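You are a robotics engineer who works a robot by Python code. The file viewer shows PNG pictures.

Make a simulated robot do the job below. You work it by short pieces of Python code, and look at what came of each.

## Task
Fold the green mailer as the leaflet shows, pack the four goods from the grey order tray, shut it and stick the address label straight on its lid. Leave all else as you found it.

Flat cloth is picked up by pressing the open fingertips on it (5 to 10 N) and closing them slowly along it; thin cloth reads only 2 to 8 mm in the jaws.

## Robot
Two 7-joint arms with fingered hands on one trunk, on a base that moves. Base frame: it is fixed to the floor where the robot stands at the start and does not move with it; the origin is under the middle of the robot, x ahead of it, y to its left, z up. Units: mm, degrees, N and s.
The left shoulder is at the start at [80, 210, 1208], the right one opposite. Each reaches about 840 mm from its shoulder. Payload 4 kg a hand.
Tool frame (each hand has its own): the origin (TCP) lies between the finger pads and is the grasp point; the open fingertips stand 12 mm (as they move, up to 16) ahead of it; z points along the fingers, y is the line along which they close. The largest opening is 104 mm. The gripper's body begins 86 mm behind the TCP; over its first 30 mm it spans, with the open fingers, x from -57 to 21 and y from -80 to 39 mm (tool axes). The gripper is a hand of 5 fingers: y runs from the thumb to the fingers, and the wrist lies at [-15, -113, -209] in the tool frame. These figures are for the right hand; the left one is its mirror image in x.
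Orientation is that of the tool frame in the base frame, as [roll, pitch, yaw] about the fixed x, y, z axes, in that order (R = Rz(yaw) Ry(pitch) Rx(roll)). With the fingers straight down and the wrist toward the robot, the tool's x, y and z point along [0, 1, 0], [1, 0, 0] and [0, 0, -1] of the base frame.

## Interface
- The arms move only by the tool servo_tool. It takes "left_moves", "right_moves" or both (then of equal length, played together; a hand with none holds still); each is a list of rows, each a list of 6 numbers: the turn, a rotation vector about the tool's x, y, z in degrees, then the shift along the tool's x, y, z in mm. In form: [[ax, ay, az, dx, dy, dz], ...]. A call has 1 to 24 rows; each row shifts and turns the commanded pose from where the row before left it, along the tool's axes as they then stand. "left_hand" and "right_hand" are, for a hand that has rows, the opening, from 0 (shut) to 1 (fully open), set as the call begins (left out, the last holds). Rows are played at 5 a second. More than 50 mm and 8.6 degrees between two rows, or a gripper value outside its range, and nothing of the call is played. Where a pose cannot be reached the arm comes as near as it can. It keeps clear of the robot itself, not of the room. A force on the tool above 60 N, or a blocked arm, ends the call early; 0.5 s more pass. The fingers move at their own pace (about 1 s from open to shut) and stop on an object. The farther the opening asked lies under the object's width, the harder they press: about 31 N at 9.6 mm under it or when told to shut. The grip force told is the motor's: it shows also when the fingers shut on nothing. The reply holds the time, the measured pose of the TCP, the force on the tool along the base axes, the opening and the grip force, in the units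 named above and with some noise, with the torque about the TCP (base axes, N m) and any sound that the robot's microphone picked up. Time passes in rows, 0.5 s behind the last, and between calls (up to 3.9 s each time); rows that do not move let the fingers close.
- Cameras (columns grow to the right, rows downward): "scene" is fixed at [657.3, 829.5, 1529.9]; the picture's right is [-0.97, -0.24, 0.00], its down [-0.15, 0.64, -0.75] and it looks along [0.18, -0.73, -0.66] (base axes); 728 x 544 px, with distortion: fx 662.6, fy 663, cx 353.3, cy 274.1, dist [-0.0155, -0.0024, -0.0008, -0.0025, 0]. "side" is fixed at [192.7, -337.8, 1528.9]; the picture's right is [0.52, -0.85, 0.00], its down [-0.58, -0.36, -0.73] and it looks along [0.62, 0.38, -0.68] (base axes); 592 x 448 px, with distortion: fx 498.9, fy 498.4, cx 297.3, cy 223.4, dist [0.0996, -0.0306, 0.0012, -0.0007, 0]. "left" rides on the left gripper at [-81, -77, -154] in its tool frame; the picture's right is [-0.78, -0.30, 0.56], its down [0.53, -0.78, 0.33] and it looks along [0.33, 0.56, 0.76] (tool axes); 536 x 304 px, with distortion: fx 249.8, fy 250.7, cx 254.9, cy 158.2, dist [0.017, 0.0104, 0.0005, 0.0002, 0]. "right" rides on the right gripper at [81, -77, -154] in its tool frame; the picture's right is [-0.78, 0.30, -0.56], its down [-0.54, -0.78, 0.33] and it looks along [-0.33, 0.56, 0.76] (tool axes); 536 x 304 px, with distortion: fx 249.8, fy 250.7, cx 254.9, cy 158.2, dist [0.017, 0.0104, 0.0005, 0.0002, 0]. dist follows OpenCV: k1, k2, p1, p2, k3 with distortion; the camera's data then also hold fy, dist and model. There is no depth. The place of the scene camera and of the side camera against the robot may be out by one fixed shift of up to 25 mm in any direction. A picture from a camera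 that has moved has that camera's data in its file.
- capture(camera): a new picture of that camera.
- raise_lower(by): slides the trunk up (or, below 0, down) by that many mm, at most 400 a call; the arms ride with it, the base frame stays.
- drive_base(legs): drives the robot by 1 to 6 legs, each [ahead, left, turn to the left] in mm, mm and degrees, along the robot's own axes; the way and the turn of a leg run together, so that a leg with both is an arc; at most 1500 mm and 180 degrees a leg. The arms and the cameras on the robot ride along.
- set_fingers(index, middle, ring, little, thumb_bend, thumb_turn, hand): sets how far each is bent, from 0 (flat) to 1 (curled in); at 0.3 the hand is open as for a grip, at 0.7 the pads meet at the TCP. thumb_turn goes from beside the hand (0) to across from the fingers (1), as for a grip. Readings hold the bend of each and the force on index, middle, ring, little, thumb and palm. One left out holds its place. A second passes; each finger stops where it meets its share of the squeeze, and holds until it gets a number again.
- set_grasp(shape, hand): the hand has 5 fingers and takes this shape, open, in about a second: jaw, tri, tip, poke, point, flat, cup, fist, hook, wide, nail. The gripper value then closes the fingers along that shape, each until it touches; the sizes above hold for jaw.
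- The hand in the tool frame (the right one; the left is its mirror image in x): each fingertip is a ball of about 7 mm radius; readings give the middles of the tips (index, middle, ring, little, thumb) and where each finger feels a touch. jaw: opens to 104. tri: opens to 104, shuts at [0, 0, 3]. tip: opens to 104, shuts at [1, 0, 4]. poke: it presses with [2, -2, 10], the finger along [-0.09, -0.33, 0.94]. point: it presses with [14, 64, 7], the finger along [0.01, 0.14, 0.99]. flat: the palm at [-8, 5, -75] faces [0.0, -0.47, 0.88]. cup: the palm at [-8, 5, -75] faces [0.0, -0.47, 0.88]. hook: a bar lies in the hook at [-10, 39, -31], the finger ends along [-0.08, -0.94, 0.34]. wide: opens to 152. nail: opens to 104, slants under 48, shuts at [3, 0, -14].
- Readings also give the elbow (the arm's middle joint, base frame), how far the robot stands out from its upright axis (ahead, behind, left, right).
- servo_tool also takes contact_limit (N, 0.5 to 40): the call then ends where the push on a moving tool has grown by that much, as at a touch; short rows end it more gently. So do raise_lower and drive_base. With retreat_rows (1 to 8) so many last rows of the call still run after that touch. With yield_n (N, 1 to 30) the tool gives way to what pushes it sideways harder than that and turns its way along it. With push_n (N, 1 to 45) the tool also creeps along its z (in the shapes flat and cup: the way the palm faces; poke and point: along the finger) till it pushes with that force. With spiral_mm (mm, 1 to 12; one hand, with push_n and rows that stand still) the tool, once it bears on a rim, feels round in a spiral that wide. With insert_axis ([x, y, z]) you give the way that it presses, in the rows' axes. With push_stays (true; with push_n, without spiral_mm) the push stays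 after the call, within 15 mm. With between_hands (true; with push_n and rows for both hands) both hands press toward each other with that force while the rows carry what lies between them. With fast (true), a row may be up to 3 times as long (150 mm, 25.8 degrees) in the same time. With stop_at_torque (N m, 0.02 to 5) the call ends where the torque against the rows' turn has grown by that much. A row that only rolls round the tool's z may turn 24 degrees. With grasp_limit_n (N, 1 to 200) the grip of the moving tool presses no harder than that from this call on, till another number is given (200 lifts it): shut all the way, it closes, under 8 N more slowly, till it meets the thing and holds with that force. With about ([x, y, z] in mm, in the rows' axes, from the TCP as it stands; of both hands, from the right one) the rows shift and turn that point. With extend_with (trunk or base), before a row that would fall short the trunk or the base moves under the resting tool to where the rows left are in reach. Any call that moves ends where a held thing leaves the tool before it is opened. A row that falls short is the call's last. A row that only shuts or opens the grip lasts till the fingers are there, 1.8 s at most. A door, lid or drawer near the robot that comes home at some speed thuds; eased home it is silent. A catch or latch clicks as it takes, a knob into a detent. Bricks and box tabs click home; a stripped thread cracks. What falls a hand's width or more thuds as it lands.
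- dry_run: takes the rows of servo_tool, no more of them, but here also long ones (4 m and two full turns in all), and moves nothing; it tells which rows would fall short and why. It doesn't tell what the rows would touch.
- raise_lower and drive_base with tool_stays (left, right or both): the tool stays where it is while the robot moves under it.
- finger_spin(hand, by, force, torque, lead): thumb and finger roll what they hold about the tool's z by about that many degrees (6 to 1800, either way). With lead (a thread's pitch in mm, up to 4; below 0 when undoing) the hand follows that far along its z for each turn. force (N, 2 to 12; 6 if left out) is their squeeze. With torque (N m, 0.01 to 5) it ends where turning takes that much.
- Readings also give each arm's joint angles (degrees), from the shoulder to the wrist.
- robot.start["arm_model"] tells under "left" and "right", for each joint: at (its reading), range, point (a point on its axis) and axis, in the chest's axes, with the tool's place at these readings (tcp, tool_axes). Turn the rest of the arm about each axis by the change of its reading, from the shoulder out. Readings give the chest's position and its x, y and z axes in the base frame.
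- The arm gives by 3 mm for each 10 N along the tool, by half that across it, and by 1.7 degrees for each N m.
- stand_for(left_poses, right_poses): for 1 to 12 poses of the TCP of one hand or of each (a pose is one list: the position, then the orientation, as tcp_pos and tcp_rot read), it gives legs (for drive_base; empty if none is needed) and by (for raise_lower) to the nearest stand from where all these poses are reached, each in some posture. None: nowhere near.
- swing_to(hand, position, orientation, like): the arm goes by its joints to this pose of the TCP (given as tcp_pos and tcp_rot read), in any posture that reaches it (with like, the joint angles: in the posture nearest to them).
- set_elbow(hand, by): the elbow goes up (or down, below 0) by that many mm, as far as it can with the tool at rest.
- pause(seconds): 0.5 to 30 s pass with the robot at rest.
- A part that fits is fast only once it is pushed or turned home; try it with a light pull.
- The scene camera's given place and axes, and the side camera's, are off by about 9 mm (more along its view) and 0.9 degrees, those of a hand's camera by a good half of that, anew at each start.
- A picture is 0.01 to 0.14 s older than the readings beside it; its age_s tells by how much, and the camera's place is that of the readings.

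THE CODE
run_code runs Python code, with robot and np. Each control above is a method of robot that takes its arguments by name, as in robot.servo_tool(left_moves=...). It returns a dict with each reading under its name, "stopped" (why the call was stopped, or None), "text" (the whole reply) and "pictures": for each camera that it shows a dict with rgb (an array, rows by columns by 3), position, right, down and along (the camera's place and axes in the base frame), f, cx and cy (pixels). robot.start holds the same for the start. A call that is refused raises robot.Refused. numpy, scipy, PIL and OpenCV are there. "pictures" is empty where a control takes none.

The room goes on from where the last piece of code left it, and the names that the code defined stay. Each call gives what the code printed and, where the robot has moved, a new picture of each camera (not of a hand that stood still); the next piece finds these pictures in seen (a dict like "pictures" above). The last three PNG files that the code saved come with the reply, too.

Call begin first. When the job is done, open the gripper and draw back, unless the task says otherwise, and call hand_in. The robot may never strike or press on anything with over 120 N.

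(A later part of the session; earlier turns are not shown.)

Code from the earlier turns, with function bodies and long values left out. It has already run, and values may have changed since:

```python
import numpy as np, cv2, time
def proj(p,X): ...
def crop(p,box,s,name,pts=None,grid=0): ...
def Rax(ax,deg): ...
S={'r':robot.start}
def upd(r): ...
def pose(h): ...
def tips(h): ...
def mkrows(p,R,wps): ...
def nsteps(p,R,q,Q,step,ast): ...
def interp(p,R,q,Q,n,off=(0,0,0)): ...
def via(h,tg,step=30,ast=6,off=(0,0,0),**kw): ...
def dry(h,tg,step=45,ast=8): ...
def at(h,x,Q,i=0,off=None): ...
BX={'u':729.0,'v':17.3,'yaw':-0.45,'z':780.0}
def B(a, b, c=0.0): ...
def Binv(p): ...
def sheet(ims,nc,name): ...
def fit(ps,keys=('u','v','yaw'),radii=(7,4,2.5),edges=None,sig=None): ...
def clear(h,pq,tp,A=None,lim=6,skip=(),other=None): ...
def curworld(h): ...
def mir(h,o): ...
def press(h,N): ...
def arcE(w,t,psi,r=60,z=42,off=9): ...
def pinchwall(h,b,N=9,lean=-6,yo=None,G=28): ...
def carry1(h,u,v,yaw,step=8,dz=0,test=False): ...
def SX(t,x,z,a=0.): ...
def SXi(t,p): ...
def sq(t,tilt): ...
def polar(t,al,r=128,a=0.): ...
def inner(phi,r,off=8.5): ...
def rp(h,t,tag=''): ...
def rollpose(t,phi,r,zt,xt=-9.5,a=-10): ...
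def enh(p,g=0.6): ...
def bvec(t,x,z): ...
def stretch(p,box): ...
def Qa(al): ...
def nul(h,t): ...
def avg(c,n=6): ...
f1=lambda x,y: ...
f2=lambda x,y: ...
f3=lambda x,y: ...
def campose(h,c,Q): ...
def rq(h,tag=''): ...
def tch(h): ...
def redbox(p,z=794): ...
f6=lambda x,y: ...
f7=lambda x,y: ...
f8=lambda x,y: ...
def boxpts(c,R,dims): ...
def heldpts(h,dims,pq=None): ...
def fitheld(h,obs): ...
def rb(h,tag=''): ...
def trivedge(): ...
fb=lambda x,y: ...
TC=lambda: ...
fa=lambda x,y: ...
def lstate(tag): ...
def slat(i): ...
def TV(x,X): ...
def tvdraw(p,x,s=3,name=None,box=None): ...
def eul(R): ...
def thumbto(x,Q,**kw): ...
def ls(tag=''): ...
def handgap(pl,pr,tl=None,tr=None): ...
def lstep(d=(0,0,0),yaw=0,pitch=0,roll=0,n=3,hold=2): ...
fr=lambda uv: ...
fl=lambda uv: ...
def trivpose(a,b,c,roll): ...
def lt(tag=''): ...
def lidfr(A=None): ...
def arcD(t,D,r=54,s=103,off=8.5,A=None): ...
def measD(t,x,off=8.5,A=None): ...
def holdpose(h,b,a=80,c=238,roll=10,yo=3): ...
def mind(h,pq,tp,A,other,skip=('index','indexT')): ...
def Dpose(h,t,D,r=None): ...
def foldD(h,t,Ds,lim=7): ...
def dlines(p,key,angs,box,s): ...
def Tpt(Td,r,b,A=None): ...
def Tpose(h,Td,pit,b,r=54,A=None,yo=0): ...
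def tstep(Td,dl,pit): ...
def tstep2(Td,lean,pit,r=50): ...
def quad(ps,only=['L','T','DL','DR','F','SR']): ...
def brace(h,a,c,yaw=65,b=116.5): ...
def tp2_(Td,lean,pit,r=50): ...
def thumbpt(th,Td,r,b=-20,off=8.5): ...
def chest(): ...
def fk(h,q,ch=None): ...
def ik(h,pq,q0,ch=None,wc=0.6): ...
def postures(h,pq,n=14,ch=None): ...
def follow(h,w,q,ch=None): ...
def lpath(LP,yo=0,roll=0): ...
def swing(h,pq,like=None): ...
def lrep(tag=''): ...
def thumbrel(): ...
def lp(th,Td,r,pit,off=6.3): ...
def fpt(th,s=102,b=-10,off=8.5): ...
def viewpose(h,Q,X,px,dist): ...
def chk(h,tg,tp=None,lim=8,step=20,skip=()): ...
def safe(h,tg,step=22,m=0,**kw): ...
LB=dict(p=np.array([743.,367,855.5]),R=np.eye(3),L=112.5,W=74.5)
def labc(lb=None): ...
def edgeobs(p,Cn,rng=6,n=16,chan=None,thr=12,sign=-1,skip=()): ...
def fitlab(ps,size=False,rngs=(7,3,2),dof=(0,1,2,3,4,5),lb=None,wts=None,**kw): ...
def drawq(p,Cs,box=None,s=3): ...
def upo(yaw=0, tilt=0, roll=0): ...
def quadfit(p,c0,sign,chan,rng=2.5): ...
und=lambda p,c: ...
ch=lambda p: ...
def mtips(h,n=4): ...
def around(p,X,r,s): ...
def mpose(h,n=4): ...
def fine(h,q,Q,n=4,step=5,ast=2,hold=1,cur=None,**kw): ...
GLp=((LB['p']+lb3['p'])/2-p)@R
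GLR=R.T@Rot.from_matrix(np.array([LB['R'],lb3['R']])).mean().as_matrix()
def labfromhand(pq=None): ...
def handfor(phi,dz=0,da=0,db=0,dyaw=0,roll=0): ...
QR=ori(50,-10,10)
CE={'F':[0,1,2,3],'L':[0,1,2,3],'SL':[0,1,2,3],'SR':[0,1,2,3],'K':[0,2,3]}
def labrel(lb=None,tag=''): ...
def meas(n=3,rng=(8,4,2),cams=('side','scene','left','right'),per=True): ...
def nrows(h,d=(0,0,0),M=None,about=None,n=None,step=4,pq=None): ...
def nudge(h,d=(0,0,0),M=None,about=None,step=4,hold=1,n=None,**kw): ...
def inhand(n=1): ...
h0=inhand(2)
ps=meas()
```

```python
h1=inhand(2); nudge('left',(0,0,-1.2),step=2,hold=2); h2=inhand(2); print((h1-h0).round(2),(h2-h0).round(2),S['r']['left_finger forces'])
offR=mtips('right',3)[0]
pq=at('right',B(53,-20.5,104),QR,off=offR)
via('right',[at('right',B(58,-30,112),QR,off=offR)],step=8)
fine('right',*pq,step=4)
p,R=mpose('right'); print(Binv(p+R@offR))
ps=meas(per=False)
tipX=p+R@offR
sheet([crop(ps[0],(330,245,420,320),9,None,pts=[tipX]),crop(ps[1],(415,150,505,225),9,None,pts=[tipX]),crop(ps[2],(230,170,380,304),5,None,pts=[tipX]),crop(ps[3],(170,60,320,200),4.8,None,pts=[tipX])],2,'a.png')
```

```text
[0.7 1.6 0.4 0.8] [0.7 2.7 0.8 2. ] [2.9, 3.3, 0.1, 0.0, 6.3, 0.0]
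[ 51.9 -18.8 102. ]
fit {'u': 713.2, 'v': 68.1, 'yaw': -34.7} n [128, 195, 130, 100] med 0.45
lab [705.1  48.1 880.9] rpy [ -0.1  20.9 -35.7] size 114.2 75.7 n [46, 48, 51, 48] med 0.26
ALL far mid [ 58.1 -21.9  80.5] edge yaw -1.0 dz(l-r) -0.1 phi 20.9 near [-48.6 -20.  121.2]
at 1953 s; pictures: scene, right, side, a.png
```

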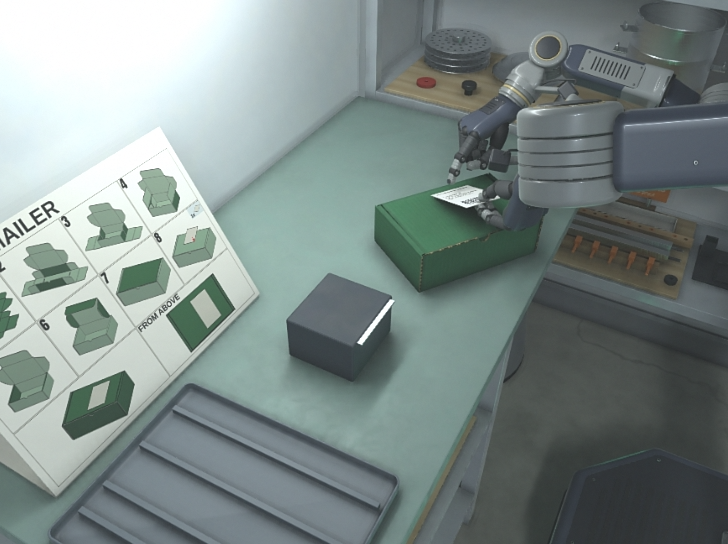

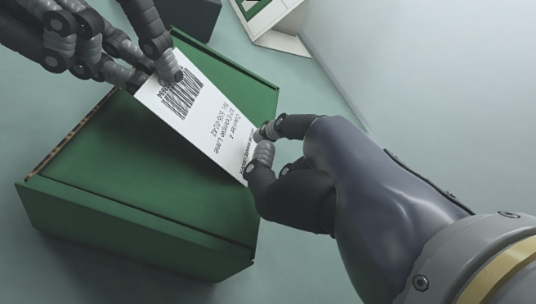

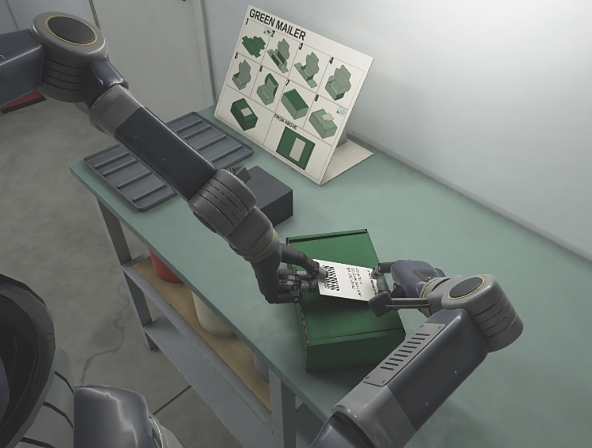

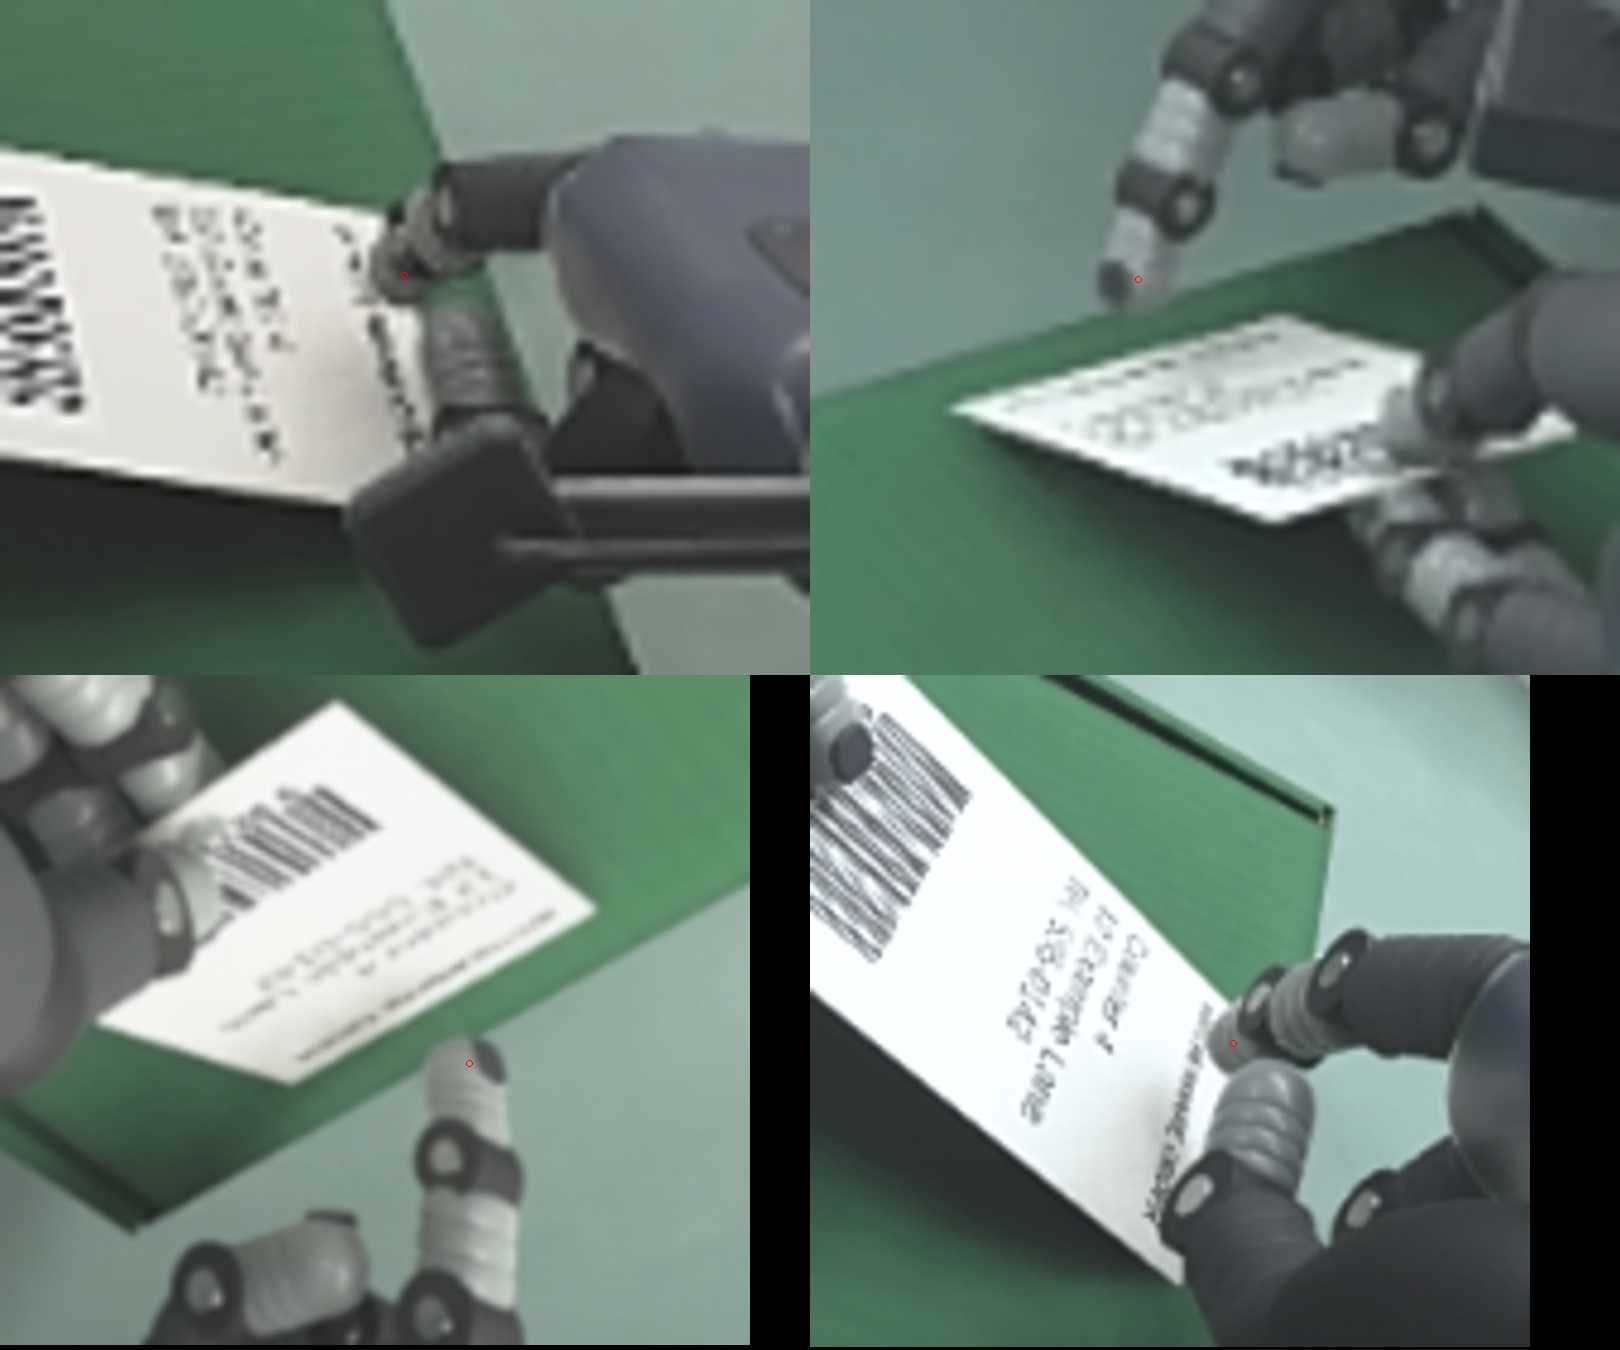

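```python
def leftrel(n=2,tag=''):
    q=avg('left',n); B0=dict(BX); import io,contextlib
    with contextlib.redirect_stdout(io.StringIO()):
        fit([q],edges=CE,radii=(4,3,2)); l=dict(LB); fitlab([q],lb=l,rngs=(7,3,2),thr=8)
    r=labrel(l,tag); BX.update(B0); return l,q
leftrel(tag='before')
nudge('right',(0.5,-1.5,-7),step=3,hold=2)
for i in range(14):
    nudge('right',(0,0,-1),hold=2); f=S['r']['right_finger forces'][0]
    print(i,f,Binv(tips('right')[0]),S['r']['left_finger forces'],S['r'].get('right_touch',[None])[0])
    if f>1.8: break
l,q=leftrel(tag='pinned')
ps=[avg(c,2) for c in ('side','scene','left','right')]
sheet([crop(ps[0],(330,245,420,320),9,None),crop(ps[1],(415,150,505,225),9,None),crop(ps[2],(230,170,380,304),5,None),crop(ps[3],(170,60,320,200),4.8,None)],2,'a.png')
```

```text
before far mid [ 57.3 -21.7  81.5] edge yaw -1.19 dz(l-r) 0.4 phi 21.0 near [-49.3 -19.7 122.4]
0 0.0 [ 53.7 -19.4  95.1] [3.5, 3.3, 0.1, 0.1, 6.8, 0.1] None
1 0.0 [ 52.4 -21.1  93.6] [3.3, 3.4, 0.1, 0.1, 6.7, 0.0] None
2 0.0 [ 52.1 -20.3  92.6] [3.5, 3.3, 0.0, 0.0, 6.8, 0.0] None
3 0.0 [ 53.1 -20.9  90.7] [3.5, 3.4, 0.1, 0.0, 6.8, 0.0] None
4 0.1 [ 53.3 -22.2  90.6] [3.6, 3.3, 0.0, 0.0, 6.7, 0.1] None
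5 0.0 [ 54.9 -20.6  88.8] [3.5, 3.3, 0.1, 0.0, 6.8, 0.0] None
6 0.1 [ 52.6 -19.8  88.6] [3.5, 3.1, 0.0, 0.1, 6.7, 0.1] None
7 0.5 [ 51.9 -18.8  87.3] [3.4, 3.3, 0.0, 0.0, 6.7, 0.0] [14.8, 60.5, 6.3]
8 0.8 [ 54.1 -19.5  86.9] [3.5, 3.3, 0.0, 0.0, 6.9, 0.1] [15.1, 62.2, 5.7]
9 1.8 [ 53.8 -19.4  86.5] [3.6, 3.3, 0.0, 0.0, 6.8, 0.1] [15.2, 62.4, 5.0]
10 2.7 [ 53.9 -19.6  85. ] [3.6, 3.4, 0.0, 0.0, 6.8, 0.1] [14.5, 62.0, 6.1]
pinned far mid [ 57.7 -19.7  81.1] edge yaw -0.06 dz(l-r) 0.3 phi 21.0 near [-48.9 -19.8 122. ]
at 1962 s; pictures: scene, right, side, a.png
```

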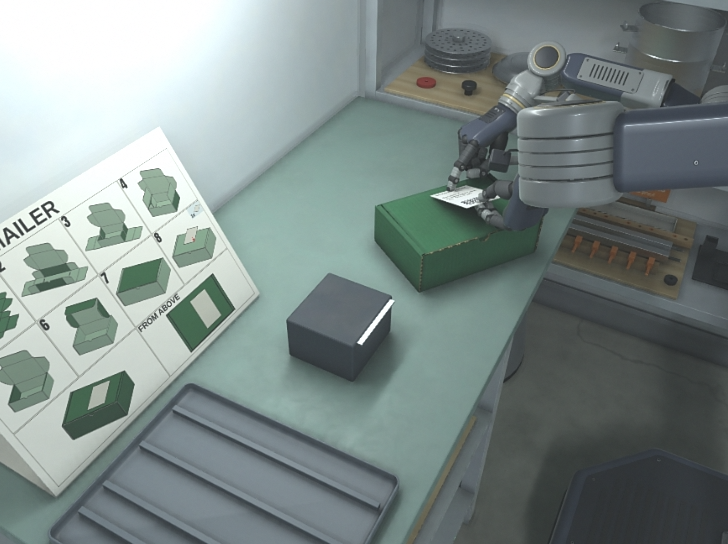

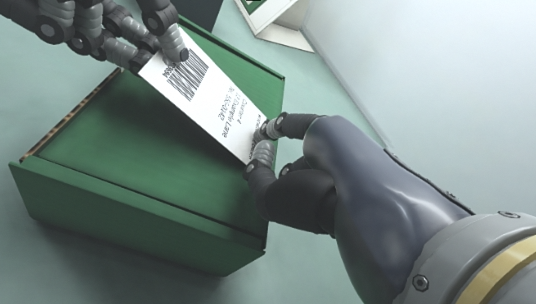

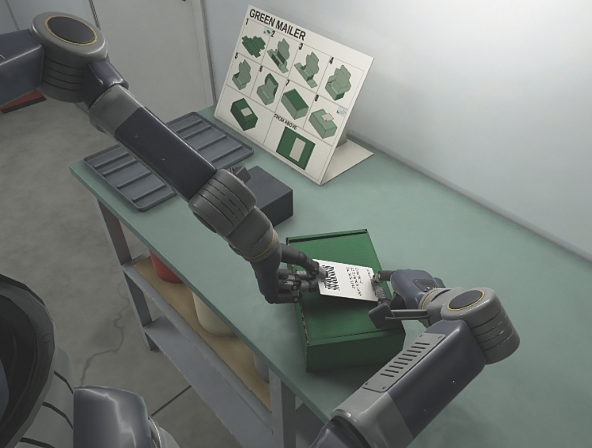

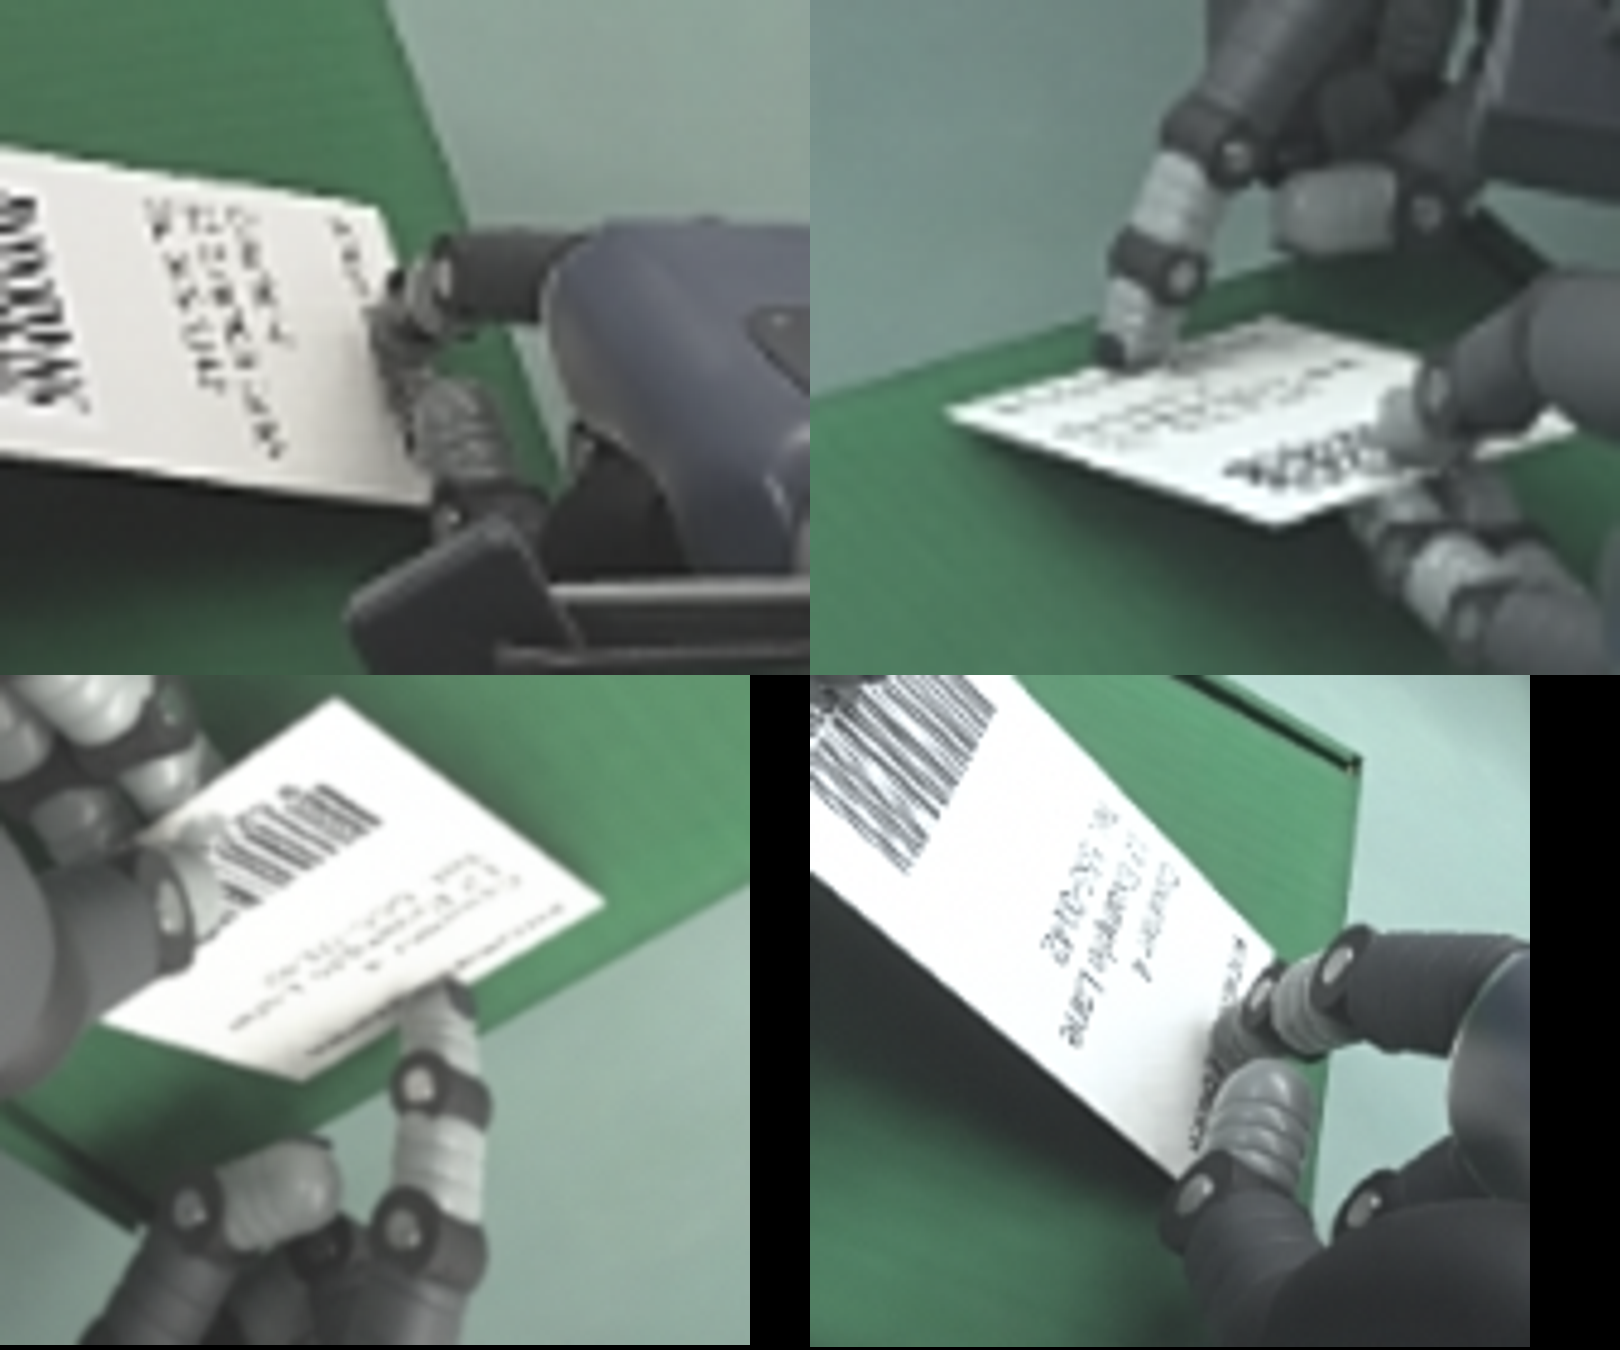

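```python
upd(robot.set_fingers(hand='left',thumb_bend=0.45)); print(S['r']['stopped'],S['r']['left_finger forces'],S['r']['right_finger forces'],S['r']['left_bend'])
tL=mtips('left',3); print(tL)
l,q=leftrel(tag='open'); LB.update(l)
pl=mpose('left'); offL=(tL[0]+tL[1])/2; b0=Binv(pl[0]+pl[1]@offL); print('ball',b0)
def rollpose2(ball,dt): 
    Z=Rax('z',BX['yaw']); Q=Z@Rax('y',dt)@Z.T@pl[1]; return B(*ball)-Q@offL,Q
RO=[((-44,b0[1],106),7),((-46.5,b0[1],99),13),((-49,b0[1],92),19),((-51,b0[1],87),24),((-57,b0[1],85.5),25),((-70,b0[1],86),25)]
for ball,dt in RO: print(ball,clear('left',rollpose2(ball,dt),tL*[-1,1,1],lim=8,other=curworld('right')))
print(dry('left',[rollpose2(*x) for x in RO]))
ps=[avg(c,2) for c in ('side','scene','left','right')]
sheet([crop(ps[0],(290,245,400,320),8,None),crop(ps[1],(415,150,525,235),8,None),crop(ps[2],(200,140,380,304),4.4,None),crop(ps[3],(90,20,300,200),4,None)],2,'a.png')
```

```text
None [0.1, 0.1, 0.0, 0.0, 0.0, 0.0] [3.3, 0.0, 0.0, 0.1, 0.0, 0.0] [0.7, 0.7, 1.0, 1.0, 0.68, 1.0]
[[ -9.    5.8   3.4]
 [  8.9   5.7   4.7]
 [ 24.9  -3.3 -65.6]
 [ 36.5  -5.2 -71.2]
 [  4.2 -38.6   3. ]]
open far mid [ 58.  -19.8  80.9] edge yaw -0.01 dz(l-r) 0.3 phi 21.6 near [-48.2 -19.9 122.9]
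ball [-41.7 -17.  109.2]
(-44, np.float64(-16.967212245131204), 106) {}
(-46.5, np.float64(-16.967212245131204), 99) {}
(-49, np.float64(-16.967212245131204), 92) {}
(-51, np.float64(-16.967212245131204), 87) {'middle-F': 5, 'indexT-L': 7, 'middle-L': 5, 'middleT-L': 5, 'middle-T': 6}
(-57, np.float64(-16.967212245131204), 85.5) {'middle-F': 3, 'index-L': 8, 'indexT-L': 6, 'middle-L': 4, 'middleT-L': 4, 'middle-T': 5}
(-70, np.float64(-16.967212245131204), 86) {'index-F': 6, 'indexT-F': 6, 'middle-F': 2, 'middleT-F': 4, 'indexT-L': 6, 'middle-L': 5, 'middleT-L': 5, 'indexT-T': 7, 'middle-T': 5, 'middleT-T': 5}
every row is in reach
left fingertips at the last pose, as now bent (base frame): [[654.0, -71.0, 867.0], [641.0, -83.0, 867.0], [604.0, -65.0, 927.0], [593.0, -70.0, 931.0], [665.0, -108.0, 896.0]]
at 1967 s; pictures: scene, left, side, a.png
```

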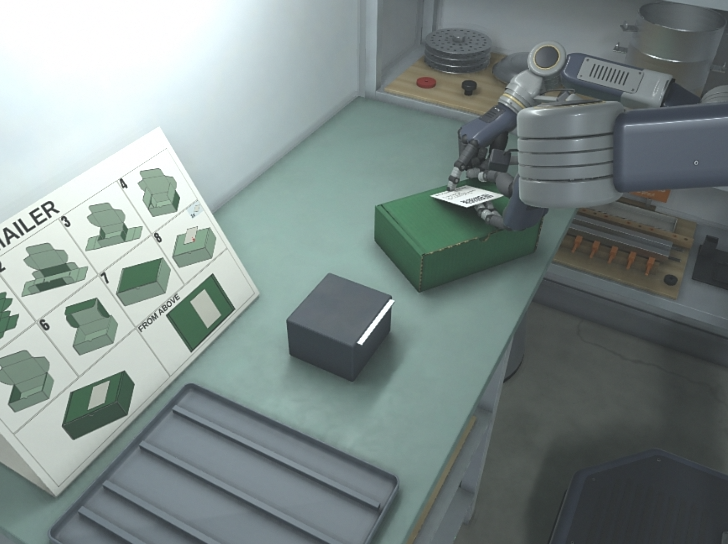

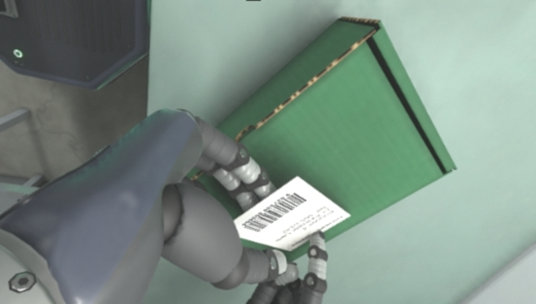

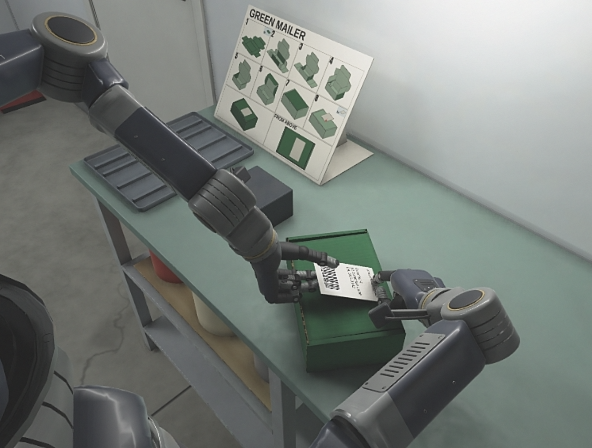

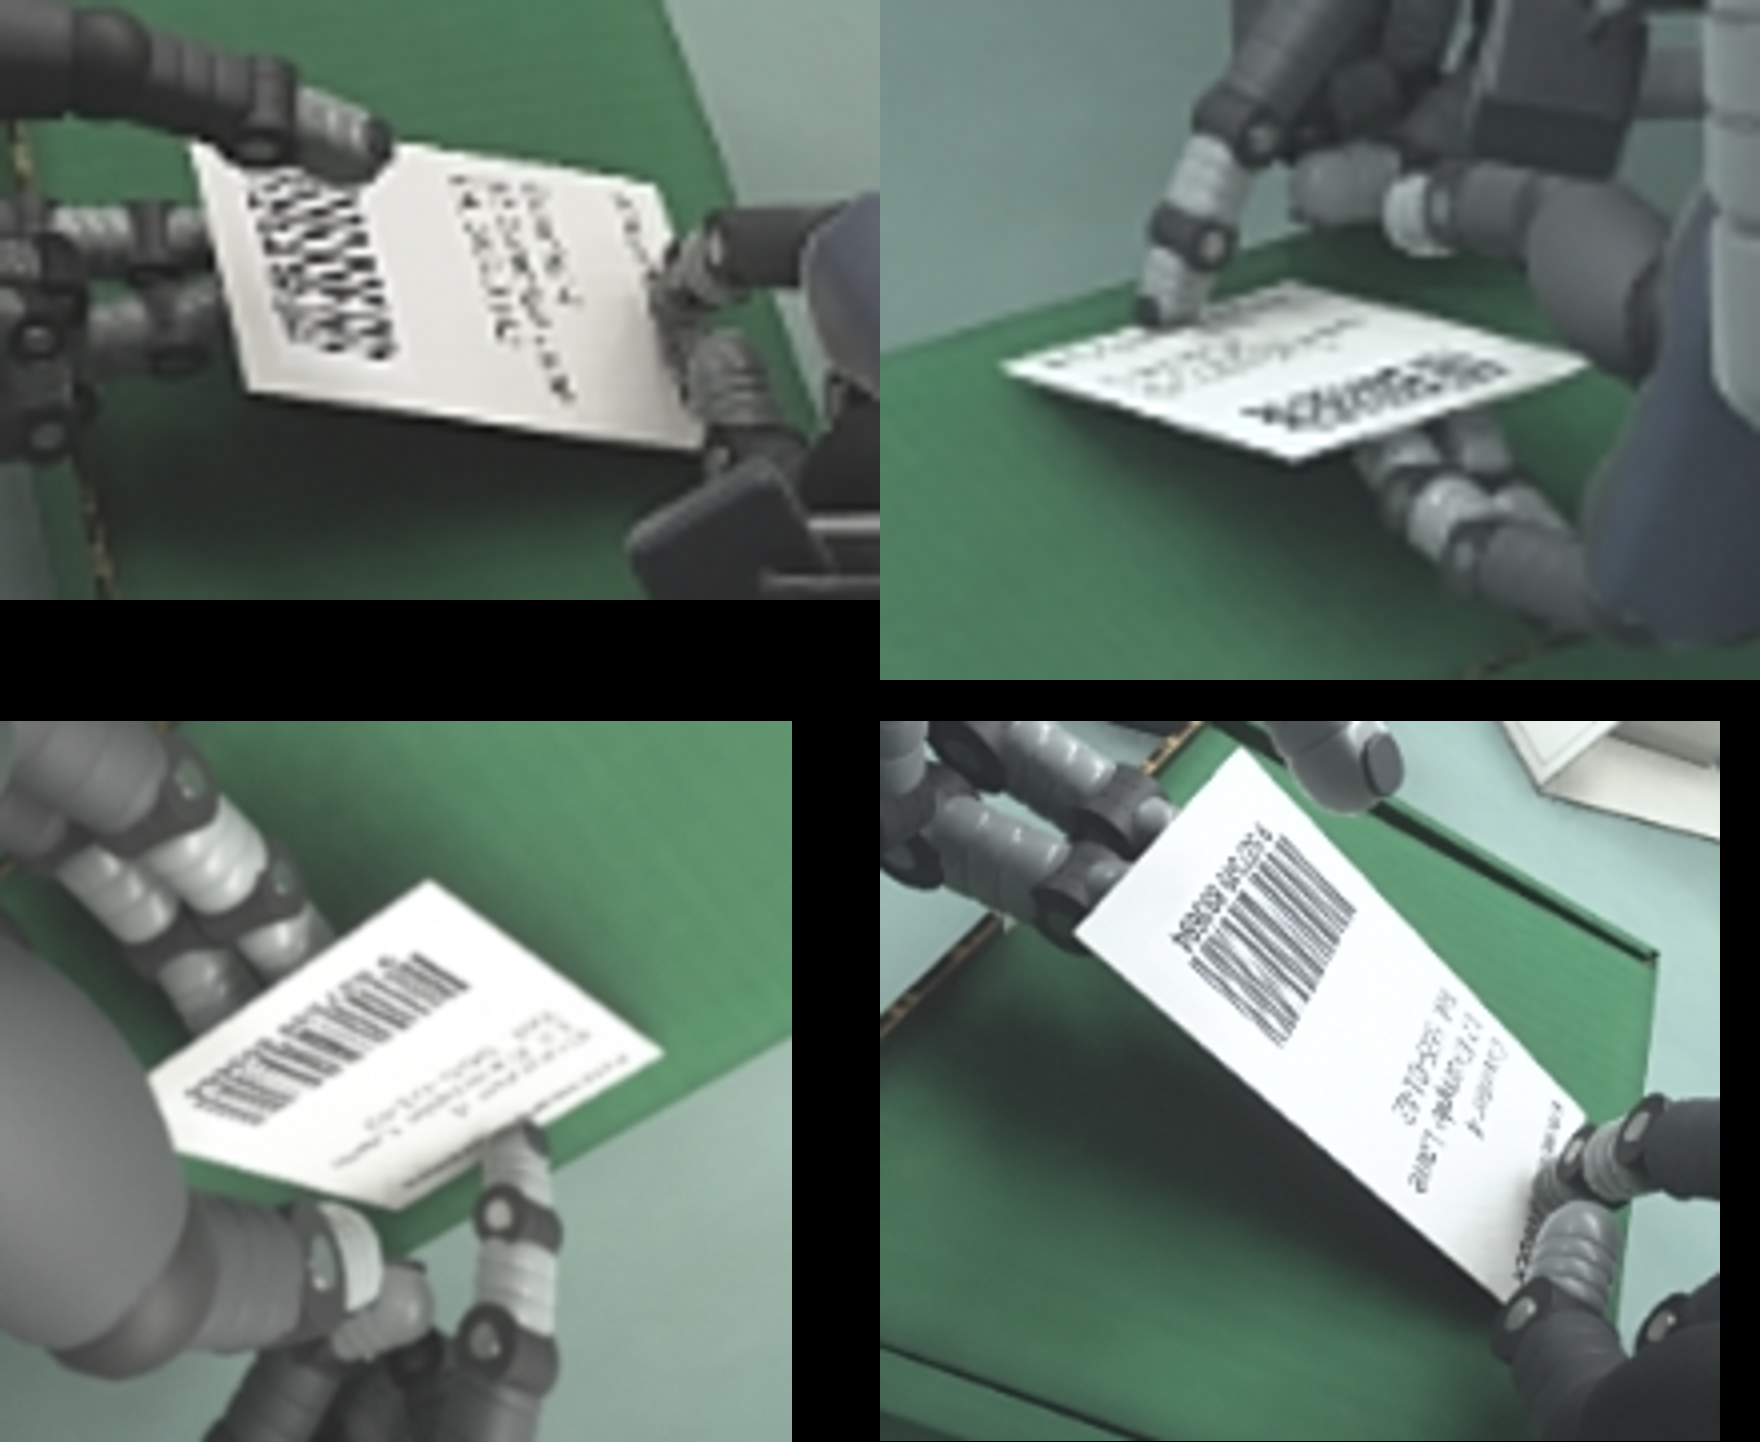

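```python
RO=[((-44,b0[1],104),7),((-46,b0[1],98),13),((-48,b0[1],92),19),((-50,b0[1],88),25),((-56,b0[1],87),27),((-62,b0[1],87),28),((-72,b0[1],88),28)]
curL=pl
def stepL(tgt,step=2,ast=1.5):
    global curL
    p,R=curL; q,Q=tgt; n=max(int(np.ceil(np.linalg.norm((q+Q@offL)-(p+R@offL))/step)),nsteps(p,R,q,Q,99,ast))
    r=upd(robot.servo_tool(left_moves=mkrows(p,R,interp(p,R,q,Q,n,offL))+[[0.]*6]*2)); curL=tgt
    if r['stopped']: print('stopped',r['stopped'])
    print(Binv(tips('left')[:2].mean(0)),'L',S['r']['left_finger forces'],'R',S['r']['right_finger forces'][0])
    assert not r['stopped'] and max(S['r']['left_finger forces'])<2
def keep(fmin=2.0):
    for i in range(3):
        if S['r']['right_finger forces'][0]>=fmin: break
        nudge('right',(0,0,-0.8),hold=2); print('   R',S['r']['right_finger forces'][0])
def setlab(phi,a=58,b=-19.8,c=80):
    LB['R']=Rax('z',BX['yaw'])@Rax('y',phi); LB['p']=B(a,b,c)-LB['R']@[LB['L']/2,0,0]
for (ball,dt),phi in zip(RO[:4],(18.5,15,11.5,9)):
    stepL(rollpose2(ball,dt)); keep(); setlab(phi); leftrel(tag='   ')
ps=[avg(c,2) for c in ('side','scene','left','right')]
sheet([crop(ps[0],(290,245,400,320),8,None),crop(ps[1],(415,150,525,235),8,None),crop(ps[2],(200,140,380,304),4.4,None),crop(ps[3],(90,20,300,200),4,None)],2,'a.png')
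```

```text
[-44.3 -18.7 105.7] L [0.2, 0.1, 0.0, 0.0, 0.0, 0.0] R 2.8
    far mid [ 59.2 -20.   79.9] edge yaw -0.06 dz(l-r) 0.0 phi 18.8 near [-48.9 -19.9 116.7]
[-46.8 -19.2  98.5] L [0.2, 0.1, 0.0, 0.0, 0.0, 0.0] R 2.3
    far mid [ 60.2 -20.1  79.2] edge yaw -0.04 dz(l-r) 0.0 phi 15.4 near [-49.8 -20.  109.5]
[-47.9 -18.   92.5] L [0.1, 0.1, 0.0, 0.0, 0.0, 0.1] R 1.6
   R 2.5
    far mid [ 60.1 -20.9  79.5] edge yaw -0.0 dz(l-r) 0.0 phi 12.6 near [-51.3 -20.9 104.3]
[-50.9 -18.6  88.7] L [0.1, 0.1, 0.1, 0.1, 0.1, 0.1] R 1.2
   R 2.3
    far mid [ 55.6 -20.6  79.8] edge yaw -0.55 dz(l-r) -0.2 phi 10.7 near [-56.6 -19.4 101. ]
at 1975 s; pictures: scene, left, side, a.png
```

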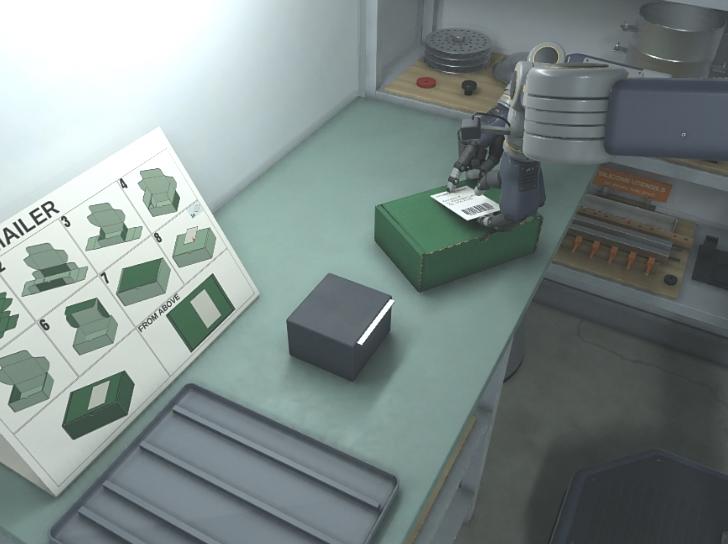

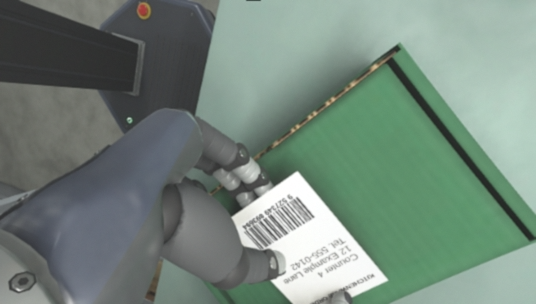

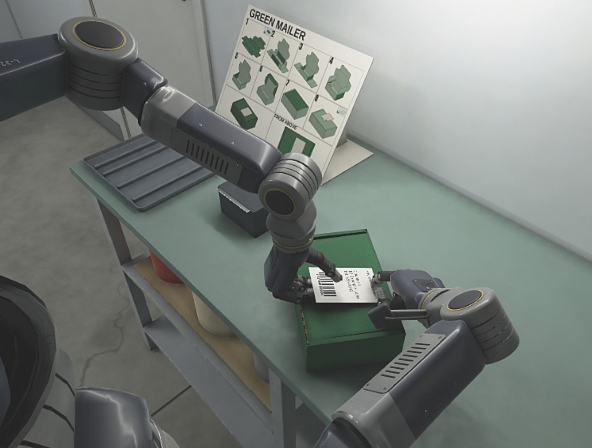

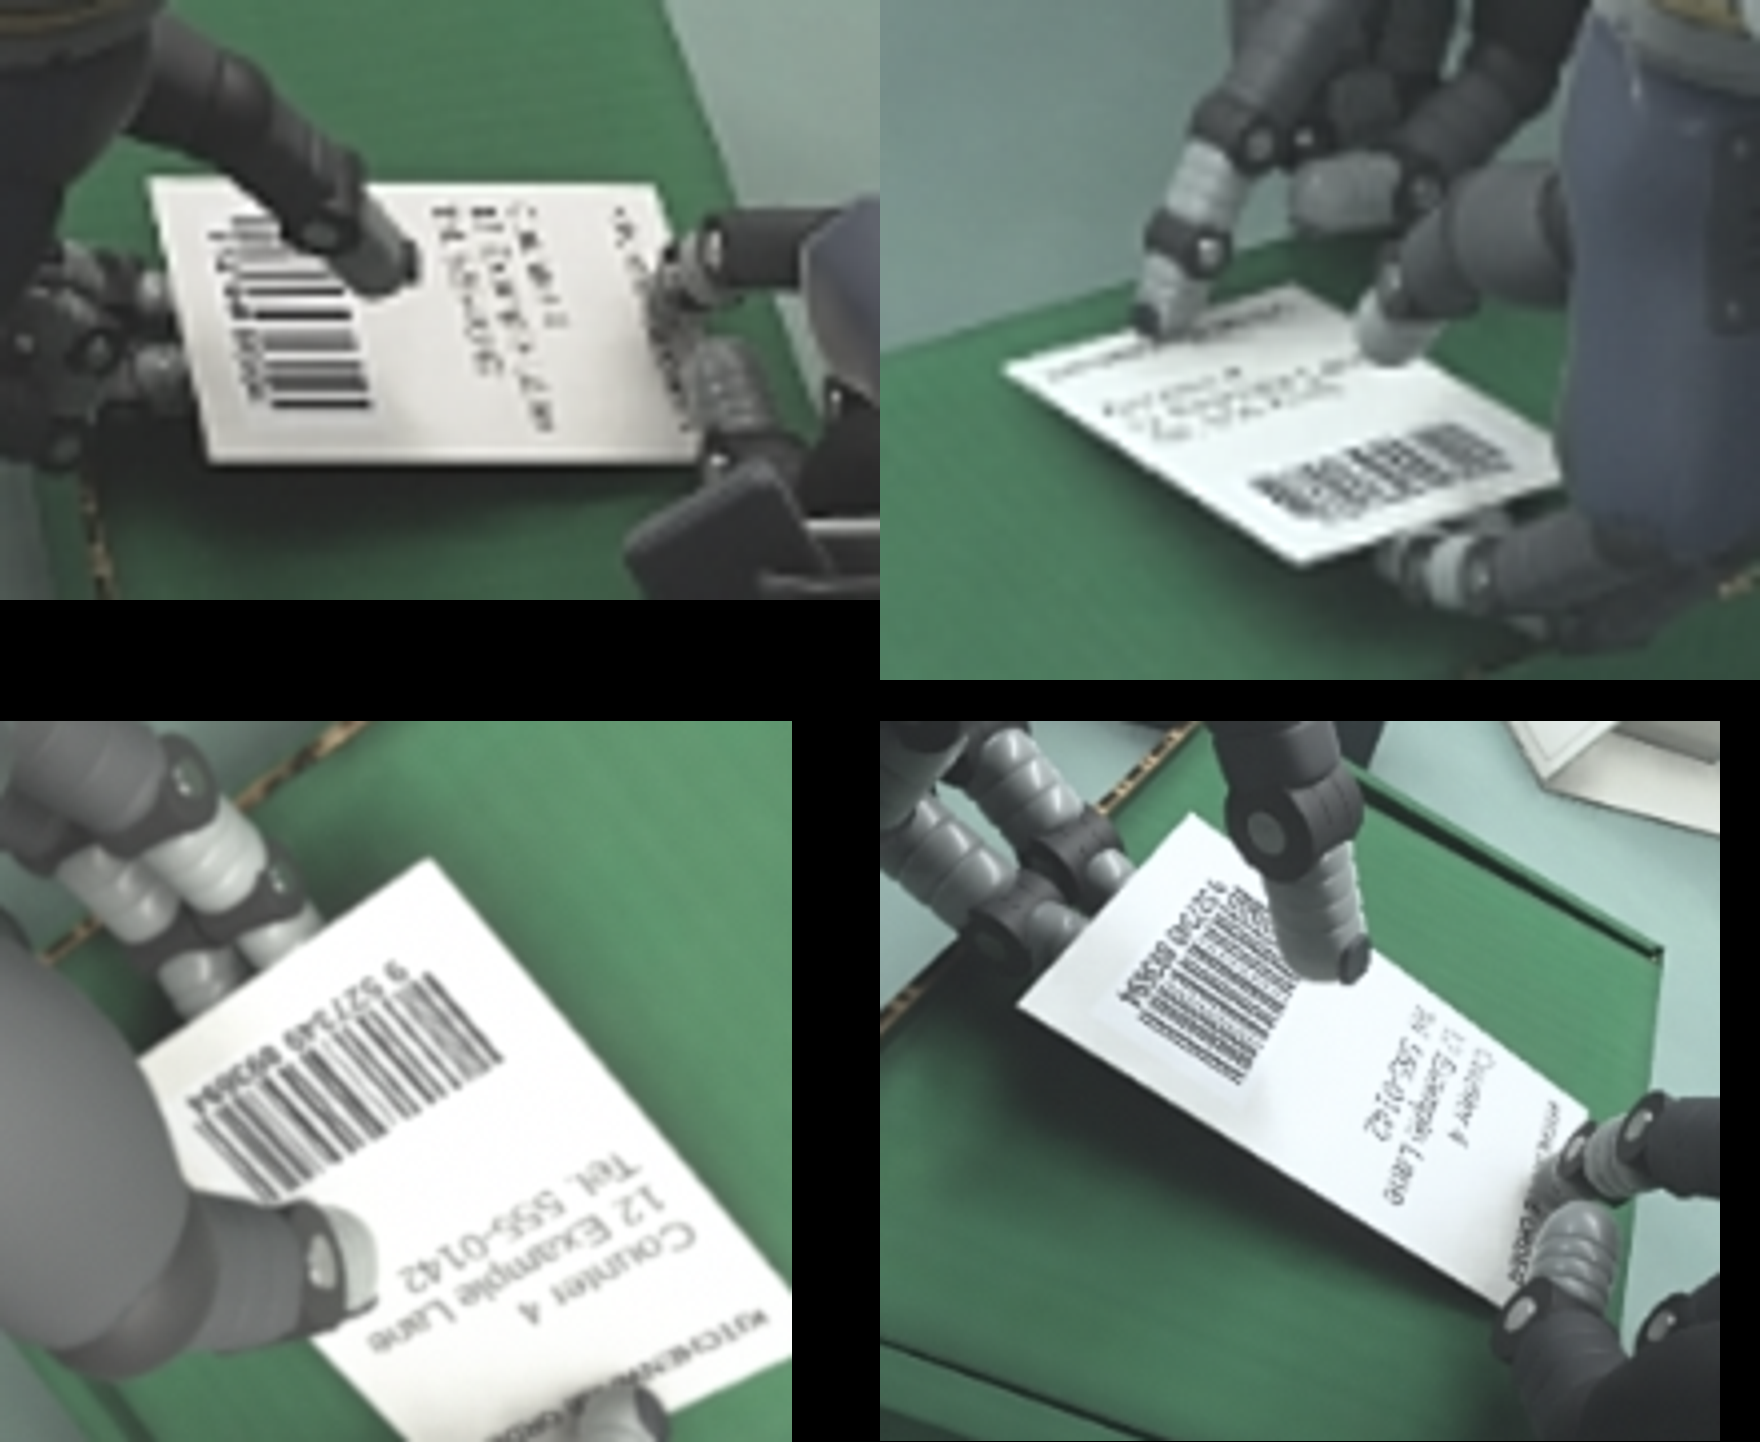

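```python
for ball,dt in RO[4:]:
    stepL(rollpose2(ball,dt),step=1.2); keep(1.5)
ps=[avg(c,2) for c in ('side','scene','left','right')]
sheet([crop(ps[0],(290,245,400,320),8,None),crop(ps[1],(415,150,525,235),8,None),crop(ps[2],(200,140,400,304),4.4,None),crop(ps[3],(90,20,300,200),4,None)],2,'a.png')
```

```text
[-55.7 -19.1  86.9] L [0.1, 0.0, 0.0, 0.1, 0.0, 0.0] R 2.5
[-62.2 -18.9  87.2] L [0.0, 0.3, 0.0, 0.0, 0.0, 0.0] R 2.2
[-71.8 -19.4  89.7] L [0.1, 0.0, 0.1, 0.0, 0.0, 0.0] R 0.9
   R 2.0
at 1981 s; pictures: scene, left, side, a.png
```

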